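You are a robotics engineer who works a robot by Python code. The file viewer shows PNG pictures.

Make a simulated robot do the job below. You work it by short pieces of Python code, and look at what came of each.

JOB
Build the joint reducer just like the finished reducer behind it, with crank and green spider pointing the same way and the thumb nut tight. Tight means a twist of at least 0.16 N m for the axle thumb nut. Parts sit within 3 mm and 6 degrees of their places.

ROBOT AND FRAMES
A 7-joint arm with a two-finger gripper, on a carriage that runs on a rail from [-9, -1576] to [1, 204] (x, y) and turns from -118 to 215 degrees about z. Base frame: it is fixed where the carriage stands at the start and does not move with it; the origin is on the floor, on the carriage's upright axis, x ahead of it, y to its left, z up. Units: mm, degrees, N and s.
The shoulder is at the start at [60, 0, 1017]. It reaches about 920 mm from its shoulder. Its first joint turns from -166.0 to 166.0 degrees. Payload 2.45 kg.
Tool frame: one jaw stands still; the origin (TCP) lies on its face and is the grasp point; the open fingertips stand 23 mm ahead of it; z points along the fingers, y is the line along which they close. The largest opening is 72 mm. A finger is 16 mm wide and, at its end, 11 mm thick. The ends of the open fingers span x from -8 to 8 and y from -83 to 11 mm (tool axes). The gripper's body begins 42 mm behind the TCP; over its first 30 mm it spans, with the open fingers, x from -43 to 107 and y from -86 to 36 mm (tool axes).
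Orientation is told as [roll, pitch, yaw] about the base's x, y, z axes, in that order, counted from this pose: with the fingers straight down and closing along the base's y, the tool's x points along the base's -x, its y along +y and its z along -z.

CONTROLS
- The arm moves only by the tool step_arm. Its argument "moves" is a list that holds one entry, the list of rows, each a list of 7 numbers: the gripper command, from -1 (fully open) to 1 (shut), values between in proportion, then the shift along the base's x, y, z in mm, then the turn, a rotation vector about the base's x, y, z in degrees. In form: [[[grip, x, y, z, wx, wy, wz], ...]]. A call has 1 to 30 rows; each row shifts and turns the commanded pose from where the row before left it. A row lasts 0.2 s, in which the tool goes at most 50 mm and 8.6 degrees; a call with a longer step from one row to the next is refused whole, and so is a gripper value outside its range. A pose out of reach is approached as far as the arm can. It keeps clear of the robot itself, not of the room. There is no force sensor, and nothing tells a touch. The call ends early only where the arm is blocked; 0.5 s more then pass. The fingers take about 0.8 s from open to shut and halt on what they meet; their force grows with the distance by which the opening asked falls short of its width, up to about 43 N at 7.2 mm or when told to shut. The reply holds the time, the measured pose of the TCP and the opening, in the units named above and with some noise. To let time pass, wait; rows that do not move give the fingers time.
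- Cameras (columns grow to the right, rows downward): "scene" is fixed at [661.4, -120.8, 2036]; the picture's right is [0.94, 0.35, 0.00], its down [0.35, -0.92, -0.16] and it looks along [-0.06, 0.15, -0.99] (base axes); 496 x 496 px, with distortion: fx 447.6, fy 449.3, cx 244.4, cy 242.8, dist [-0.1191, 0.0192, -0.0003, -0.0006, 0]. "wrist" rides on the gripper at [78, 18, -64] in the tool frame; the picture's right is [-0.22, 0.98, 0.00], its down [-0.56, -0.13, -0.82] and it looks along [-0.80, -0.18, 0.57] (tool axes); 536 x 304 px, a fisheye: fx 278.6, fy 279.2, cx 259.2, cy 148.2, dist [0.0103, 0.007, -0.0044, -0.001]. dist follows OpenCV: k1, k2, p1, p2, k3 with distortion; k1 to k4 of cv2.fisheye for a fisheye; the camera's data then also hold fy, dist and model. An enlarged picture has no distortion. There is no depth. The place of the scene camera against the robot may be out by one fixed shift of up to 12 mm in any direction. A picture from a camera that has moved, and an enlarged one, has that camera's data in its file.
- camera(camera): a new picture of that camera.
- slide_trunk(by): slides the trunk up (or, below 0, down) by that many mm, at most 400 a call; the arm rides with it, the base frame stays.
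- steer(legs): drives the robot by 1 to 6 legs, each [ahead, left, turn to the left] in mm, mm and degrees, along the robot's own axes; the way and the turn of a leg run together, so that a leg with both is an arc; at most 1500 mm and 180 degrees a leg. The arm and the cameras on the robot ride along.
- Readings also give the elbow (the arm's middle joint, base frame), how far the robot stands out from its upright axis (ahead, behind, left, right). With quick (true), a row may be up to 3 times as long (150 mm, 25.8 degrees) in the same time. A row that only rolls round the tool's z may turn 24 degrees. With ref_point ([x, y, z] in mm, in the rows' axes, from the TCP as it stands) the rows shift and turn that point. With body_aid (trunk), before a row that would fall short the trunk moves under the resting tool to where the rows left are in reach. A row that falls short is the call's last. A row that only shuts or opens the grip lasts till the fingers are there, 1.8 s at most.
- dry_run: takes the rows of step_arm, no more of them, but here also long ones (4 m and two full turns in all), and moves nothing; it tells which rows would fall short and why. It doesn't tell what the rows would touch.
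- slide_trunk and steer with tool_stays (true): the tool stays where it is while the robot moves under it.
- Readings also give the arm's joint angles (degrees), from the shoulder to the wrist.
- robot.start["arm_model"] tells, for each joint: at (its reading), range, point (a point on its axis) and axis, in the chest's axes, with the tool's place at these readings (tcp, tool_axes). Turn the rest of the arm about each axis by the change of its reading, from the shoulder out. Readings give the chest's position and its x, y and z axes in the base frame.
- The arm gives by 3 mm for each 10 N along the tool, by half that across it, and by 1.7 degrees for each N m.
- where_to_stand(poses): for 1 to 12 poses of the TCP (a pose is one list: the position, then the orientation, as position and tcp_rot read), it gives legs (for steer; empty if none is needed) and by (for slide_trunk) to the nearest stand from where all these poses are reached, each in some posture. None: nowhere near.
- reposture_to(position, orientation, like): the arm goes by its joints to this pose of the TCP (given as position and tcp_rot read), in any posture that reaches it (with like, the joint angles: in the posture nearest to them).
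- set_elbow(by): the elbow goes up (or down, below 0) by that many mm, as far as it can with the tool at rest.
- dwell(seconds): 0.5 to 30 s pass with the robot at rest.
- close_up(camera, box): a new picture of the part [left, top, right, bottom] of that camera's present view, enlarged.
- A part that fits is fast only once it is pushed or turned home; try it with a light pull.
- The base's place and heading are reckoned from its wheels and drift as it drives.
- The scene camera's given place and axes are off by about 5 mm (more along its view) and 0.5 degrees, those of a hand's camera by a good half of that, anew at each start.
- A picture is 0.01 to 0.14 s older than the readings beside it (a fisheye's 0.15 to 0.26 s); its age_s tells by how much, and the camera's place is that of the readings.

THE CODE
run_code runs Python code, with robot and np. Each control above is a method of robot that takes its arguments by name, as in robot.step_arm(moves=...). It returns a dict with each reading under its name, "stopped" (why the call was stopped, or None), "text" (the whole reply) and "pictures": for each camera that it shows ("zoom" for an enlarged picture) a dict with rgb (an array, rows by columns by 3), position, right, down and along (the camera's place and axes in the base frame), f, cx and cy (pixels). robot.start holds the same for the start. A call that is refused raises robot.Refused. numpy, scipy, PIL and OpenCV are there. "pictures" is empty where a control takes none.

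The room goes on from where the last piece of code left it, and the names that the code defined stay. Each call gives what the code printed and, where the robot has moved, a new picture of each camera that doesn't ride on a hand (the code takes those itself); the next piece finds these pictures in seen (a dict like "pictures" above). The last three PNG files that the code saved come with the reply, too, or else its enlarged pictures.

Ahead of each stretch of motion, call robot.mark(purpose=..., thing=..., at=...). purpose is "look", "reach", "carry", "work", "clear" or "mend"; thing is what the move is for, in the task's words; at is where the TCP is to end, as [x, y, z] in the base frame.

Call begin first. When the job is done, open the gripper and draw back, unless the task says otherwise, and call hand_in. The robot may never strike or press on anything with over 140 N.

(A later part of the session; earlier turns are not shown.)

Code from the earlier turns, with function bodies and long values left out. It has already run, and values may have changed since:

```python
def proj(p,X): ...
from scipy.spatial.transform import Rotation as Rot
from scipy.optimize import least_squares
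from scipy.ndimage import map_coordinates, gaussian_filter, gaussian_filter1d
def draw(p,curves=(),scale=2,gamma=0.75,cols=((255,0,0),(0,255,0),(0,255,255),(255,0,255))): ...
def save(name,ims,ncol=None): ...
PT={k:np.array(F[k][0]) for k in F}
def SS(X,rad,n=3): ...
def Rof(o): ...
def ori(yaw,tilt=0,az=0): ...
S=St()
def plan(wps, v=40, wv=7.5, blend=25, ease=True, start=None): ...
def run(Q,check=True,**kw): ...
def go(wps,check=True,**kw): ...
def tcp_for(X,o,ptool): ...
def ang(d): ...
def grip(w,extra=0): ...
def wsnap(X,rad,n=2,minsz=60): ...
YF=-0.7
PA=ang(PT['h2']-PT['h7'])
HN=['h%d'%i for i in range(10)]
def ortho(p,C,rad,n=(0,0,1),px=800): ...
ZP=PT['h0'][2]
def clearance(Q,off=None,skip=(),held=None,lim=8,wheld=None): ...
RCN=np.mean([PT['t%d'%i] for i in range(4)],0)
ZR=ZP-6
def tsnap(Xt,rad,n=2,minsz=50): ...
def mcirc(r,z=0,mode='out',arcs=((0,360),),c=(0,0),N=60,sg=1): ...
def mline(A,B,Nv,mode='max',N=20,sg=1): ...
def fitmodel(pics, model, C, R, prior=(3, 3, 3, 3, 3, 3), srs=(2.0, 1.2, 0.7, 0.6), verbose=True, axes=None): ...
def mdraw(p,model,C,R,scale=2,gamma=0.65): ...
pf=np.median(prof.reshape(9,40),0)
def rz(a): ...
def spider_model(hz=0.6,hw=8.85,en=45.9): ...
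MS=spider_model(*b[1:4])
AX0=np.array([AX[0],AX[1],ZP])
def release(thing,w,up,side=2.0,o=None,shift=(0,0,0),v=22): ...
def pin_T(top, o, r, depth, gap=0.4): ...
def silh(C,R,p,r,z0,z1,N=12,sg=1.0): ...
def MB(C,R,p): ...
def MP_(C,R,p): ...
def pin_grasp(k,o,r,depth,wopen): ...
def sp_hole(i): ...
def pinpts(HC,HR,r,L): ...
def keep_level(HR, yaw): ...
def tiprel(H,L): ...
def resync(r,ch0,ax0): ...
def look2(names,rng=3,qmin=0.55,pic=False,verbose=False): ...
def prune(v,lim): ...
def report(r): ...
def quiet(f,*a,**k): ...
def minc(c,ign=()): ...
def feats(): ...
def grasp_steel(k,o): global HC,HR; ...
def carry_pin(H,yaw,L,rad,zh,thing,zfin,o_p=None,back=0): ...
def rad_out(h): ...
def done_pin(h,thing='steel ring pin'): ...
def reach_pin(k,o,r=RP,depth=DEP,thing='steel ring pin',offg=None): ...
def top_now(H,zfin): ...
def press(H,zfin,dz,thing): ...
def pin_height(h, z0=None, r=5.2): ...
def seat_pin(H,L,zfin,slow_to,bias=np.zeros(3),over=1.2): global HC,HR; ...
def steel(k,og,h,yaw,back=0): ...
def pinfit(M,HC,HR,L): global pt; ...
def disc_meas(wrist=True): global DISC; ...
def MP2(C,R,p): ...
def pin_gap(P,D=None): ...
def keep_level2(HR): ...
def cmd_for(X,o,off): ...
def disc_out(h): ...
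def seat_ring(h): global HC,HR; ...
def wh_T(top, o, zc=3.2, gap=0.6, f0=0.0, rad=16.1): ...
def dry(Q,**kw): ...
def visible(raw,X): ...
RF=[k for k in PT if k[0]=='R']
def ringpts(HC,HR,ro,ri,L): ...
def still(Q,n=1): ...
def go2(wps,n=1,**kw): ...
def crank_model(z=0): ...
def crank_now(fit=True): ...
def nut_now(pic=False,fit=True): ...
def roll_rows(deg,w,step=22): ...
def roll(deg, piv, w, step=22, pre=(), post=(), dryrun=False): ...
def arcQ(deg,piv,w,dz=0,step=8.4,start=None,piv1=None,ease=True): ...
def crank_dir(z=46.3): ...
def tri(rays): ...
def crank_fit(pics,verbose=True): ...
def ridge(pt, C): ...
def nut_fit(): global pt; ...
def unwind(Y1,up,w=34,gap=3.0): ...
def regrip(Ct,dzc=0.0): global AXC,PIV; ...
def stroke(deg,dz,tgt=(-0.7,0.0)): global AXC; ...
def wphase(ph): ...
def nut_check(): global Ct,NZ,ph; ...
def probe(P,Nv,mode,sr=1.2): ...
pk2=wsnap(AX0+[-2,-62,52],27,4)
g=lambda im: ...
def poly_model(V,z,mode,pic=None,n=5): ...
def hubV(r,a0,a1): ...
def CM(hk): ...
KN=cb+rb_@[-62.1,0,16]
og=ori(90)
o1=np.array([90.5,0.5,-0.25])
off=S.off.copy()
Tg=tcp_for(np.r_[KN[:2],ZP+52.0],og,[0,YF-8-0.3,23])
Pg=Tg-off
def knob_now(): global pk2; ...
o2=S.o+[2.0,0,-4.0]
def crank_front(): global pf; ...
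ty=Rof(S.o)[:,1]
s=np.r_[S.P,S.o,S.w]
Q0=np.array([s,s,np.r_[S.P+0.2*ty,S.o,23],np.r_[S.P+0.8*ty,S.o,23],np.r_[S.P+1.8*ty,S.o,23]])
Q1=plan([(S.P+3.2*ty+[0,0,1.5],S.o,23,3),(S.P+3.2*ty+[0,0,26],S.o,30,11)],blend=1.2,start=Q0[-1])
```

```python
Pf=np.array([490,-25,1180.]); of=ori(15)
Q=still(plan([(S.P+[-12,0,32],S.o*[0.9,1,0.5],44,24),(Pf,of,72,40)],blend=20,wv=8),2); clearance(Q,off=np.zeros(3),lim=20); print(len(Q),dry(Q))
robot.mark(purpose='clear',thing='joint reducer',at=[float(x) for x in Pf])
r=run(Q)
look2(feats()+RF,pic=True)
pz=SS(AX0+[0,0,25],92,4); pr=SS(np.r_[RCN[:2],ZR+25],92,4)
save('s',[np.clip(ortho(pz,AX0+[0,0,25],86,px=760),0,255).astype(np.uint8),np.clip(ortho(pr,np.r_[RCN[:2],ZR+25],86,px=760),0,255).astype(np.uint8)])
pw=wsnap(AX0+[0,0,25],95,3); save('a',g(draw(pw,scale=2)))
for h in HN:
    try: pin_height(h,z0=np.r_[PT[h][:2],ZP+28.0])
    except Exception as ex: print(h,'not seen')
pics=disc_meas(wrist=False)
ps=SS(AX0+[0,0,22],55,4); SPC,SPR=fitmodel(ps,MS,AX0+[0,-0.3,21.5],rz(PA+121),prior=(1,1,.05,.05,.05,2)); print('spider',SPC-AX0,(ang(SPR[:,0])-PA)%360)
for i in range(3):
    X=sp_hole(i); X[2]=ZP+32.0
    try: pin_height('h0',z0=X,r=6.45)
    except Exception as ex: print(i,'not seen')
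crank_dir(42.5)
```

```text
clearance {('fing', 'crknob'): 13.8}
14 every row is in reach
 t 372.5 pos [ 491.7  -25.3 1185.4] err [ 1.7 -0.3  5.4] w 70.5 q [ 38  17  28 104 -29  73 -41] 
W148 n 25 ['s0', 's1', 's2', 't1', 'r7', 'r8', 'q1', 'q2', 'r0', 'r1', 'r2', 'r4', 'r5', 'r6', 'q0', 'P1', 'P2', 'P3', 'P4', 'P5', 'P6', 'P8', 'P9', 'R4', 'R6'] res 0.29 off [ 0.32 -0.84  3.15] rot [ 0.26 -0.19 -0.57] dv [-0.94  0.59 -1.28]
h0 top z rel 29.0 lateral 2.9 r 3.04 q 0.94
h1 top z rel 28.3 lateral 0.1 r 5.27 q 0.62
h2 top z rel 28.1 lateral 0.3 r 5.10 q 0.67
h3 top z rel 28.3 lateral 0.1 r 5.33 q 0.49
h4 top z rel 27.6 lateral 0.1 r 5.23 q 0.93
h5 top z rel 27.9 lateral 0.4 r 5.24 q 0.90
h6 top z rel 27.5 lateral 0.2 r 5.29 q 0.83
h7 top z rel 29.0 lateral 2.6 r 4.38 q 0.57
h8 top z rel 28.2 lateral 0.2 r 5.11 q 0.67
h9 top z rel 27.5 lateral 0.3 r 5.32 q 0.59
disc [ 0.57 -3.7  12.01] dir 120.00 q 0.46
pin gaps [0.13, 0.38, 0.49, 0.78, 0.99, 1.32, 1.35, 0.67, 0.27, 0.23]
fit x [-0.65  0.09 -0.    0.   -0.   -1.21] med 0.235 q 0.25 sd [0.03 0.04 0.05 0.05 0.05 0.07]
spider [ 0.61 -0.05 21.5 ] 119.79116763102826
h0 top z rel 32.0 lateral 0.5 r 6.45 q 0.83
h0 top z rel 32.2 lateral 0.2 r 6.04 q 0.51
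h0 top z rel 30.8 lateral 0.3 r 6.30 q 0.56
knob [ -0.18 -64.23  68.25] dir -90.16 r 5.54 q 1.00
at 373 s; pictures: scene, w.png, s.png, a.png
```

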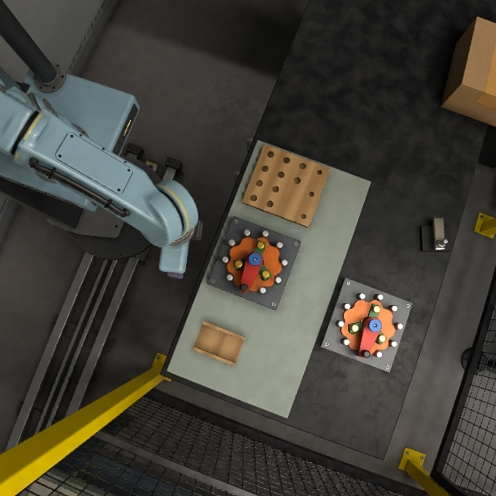

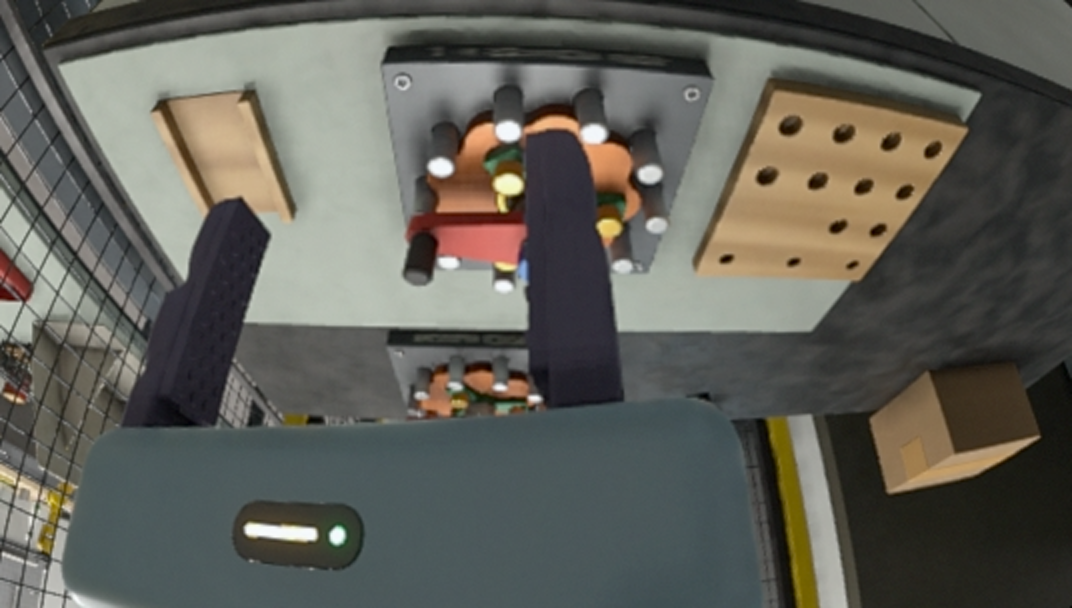

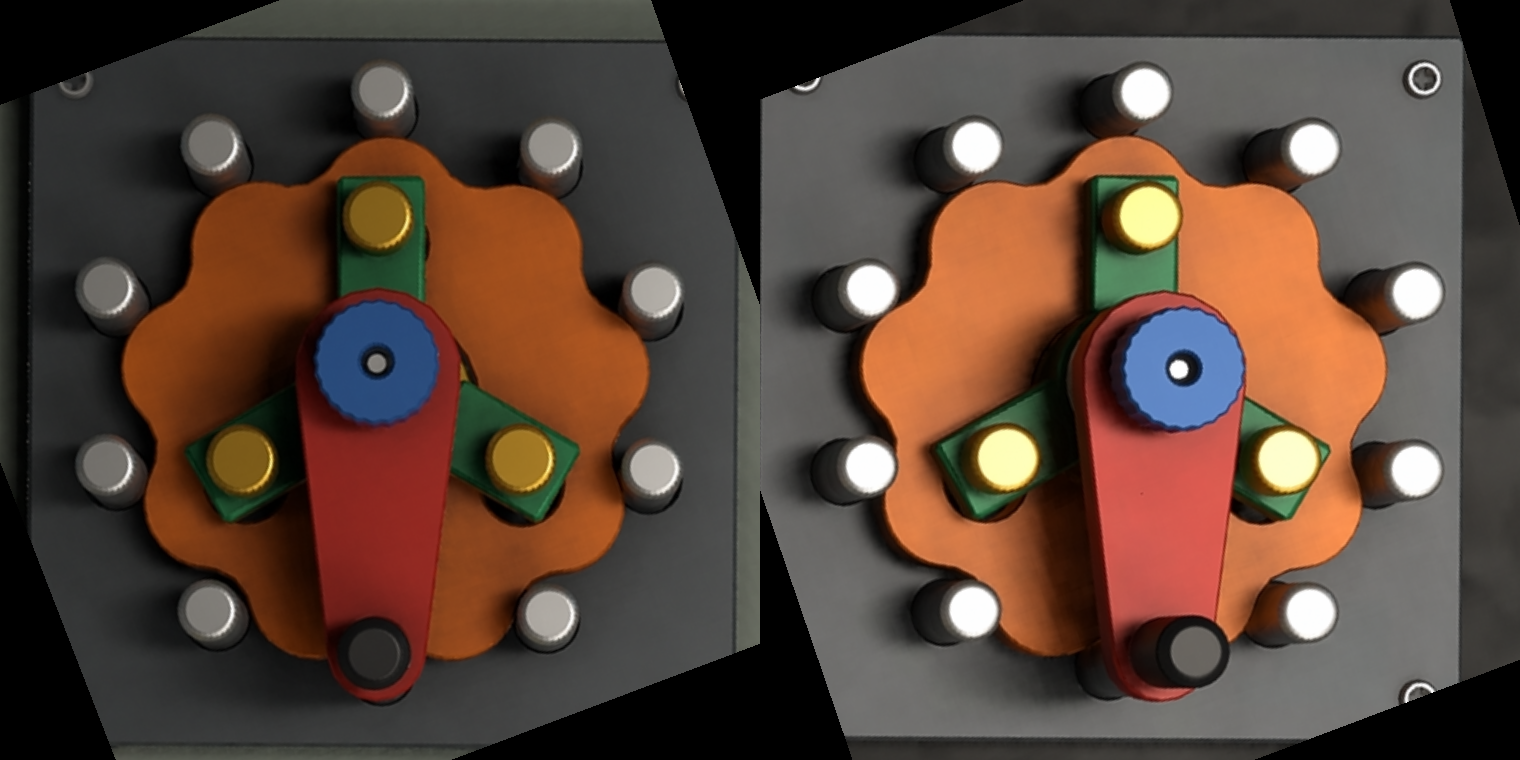

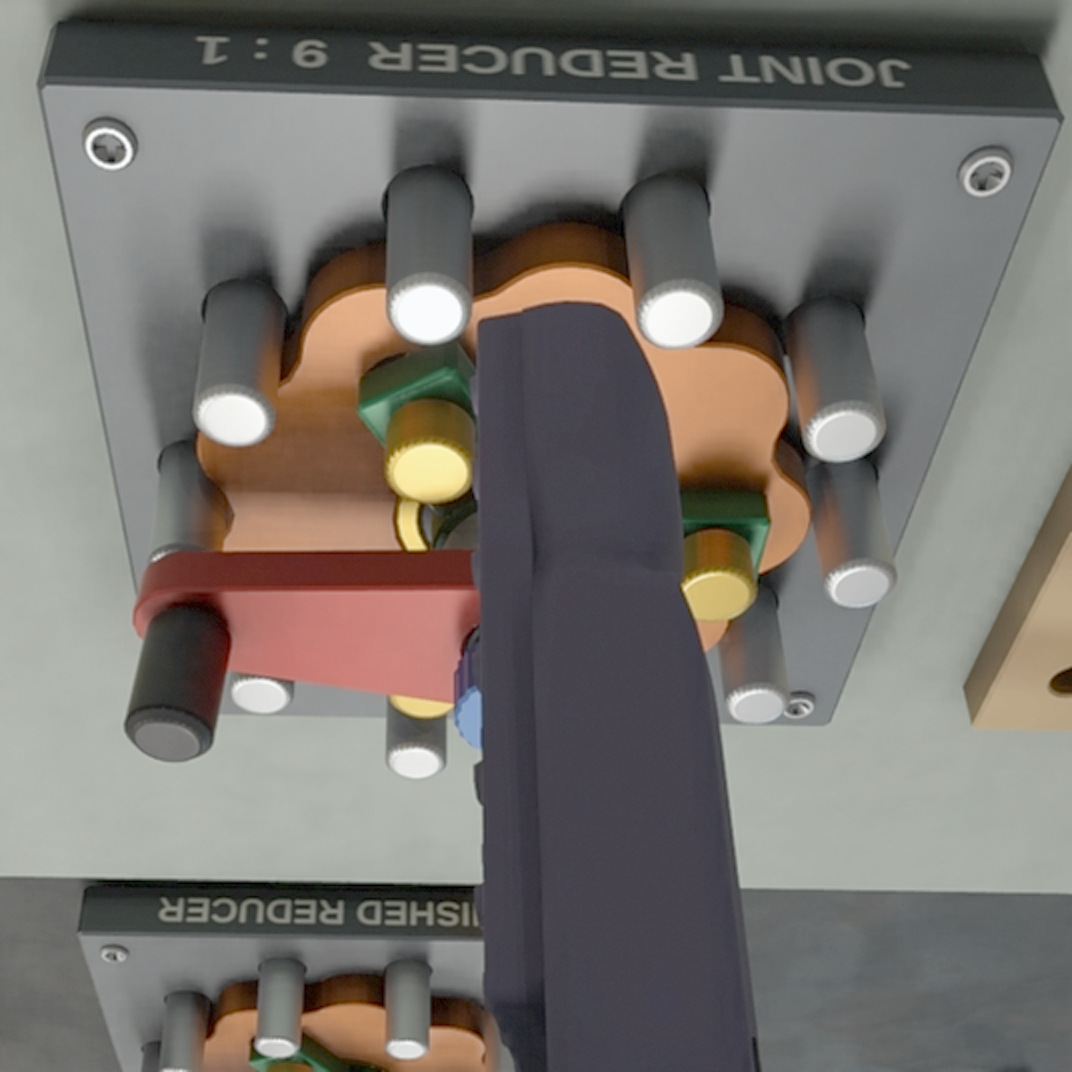

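```python
Xn=AX0+[0,0,61.0]; pn=SS(Xn,20,6)
th=np.radians(np.arange(0,360,1.)); U=np.c_[np.cos(th),np.sin(th),0*th]; s=np.linspace(11.8,15,65)
uv=proj(pn,Xn+U[:,None,:]*s[None,:,None]); A=np.maximum(pn['avg'],1); bl=gaussian_filter((A[...,2]-A[...,0])/A.sum(-1),1.0)
I=map_coordinates(bl,[uv[...,1],uv[...,0]],order=1); mid=(I[:,:4].mean(1)+I[:,-4:].mean(1))/2; rr=s[0]+(I>mid[:,None]).sum(1)*(s[1]-s[0])
M=np.c_[np.ones_like(th),np.cos(th),np.sin(th),np.cos(24*th),np.sin(24*th)]; o=least_squares(lambda x:M@x-rr,[13,0,0,0,0],loss='soft_l1',f_scale=0.08)
print('nut r %.2f centre'%o.x[0],o.x[1:3],'ridge phase %.2f (was 11.1) amp %.2f'%(np.degrees(np.arctan2(o.x[4],o.x[3]))/24%15,np.hypot(*o.x[3:])))
```

```text
nut r 13.70 centre [-0.   -0.28] ridge phase 11.53 (was 11.1) amp 0.14
at 373 s; pictures: 3697_zoom.png, 3698_zoom.png, 3699_zoom.png
```

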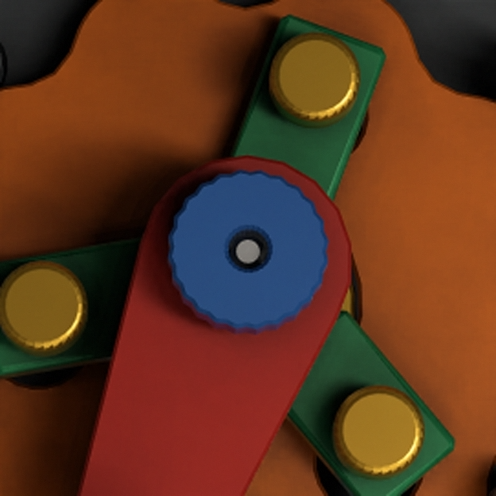

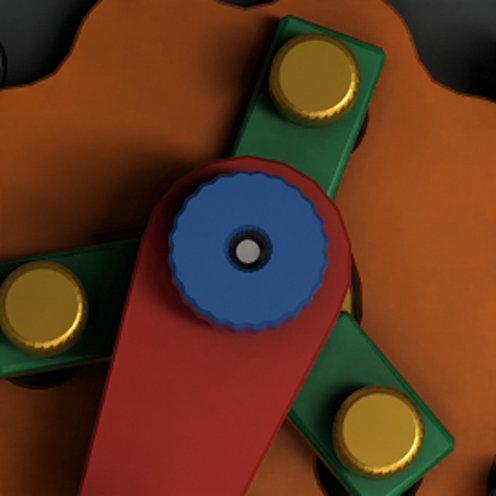

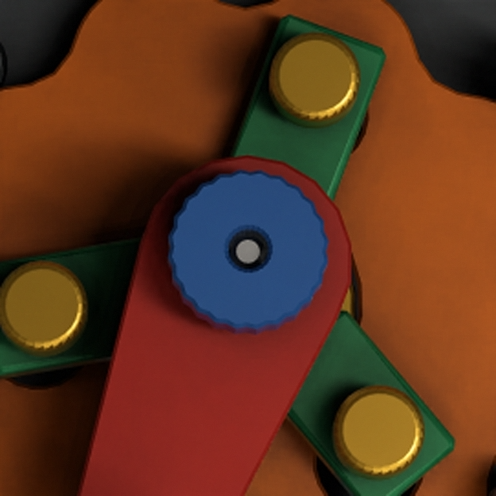

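Request:
hand_in()

```text
Handed in.
```

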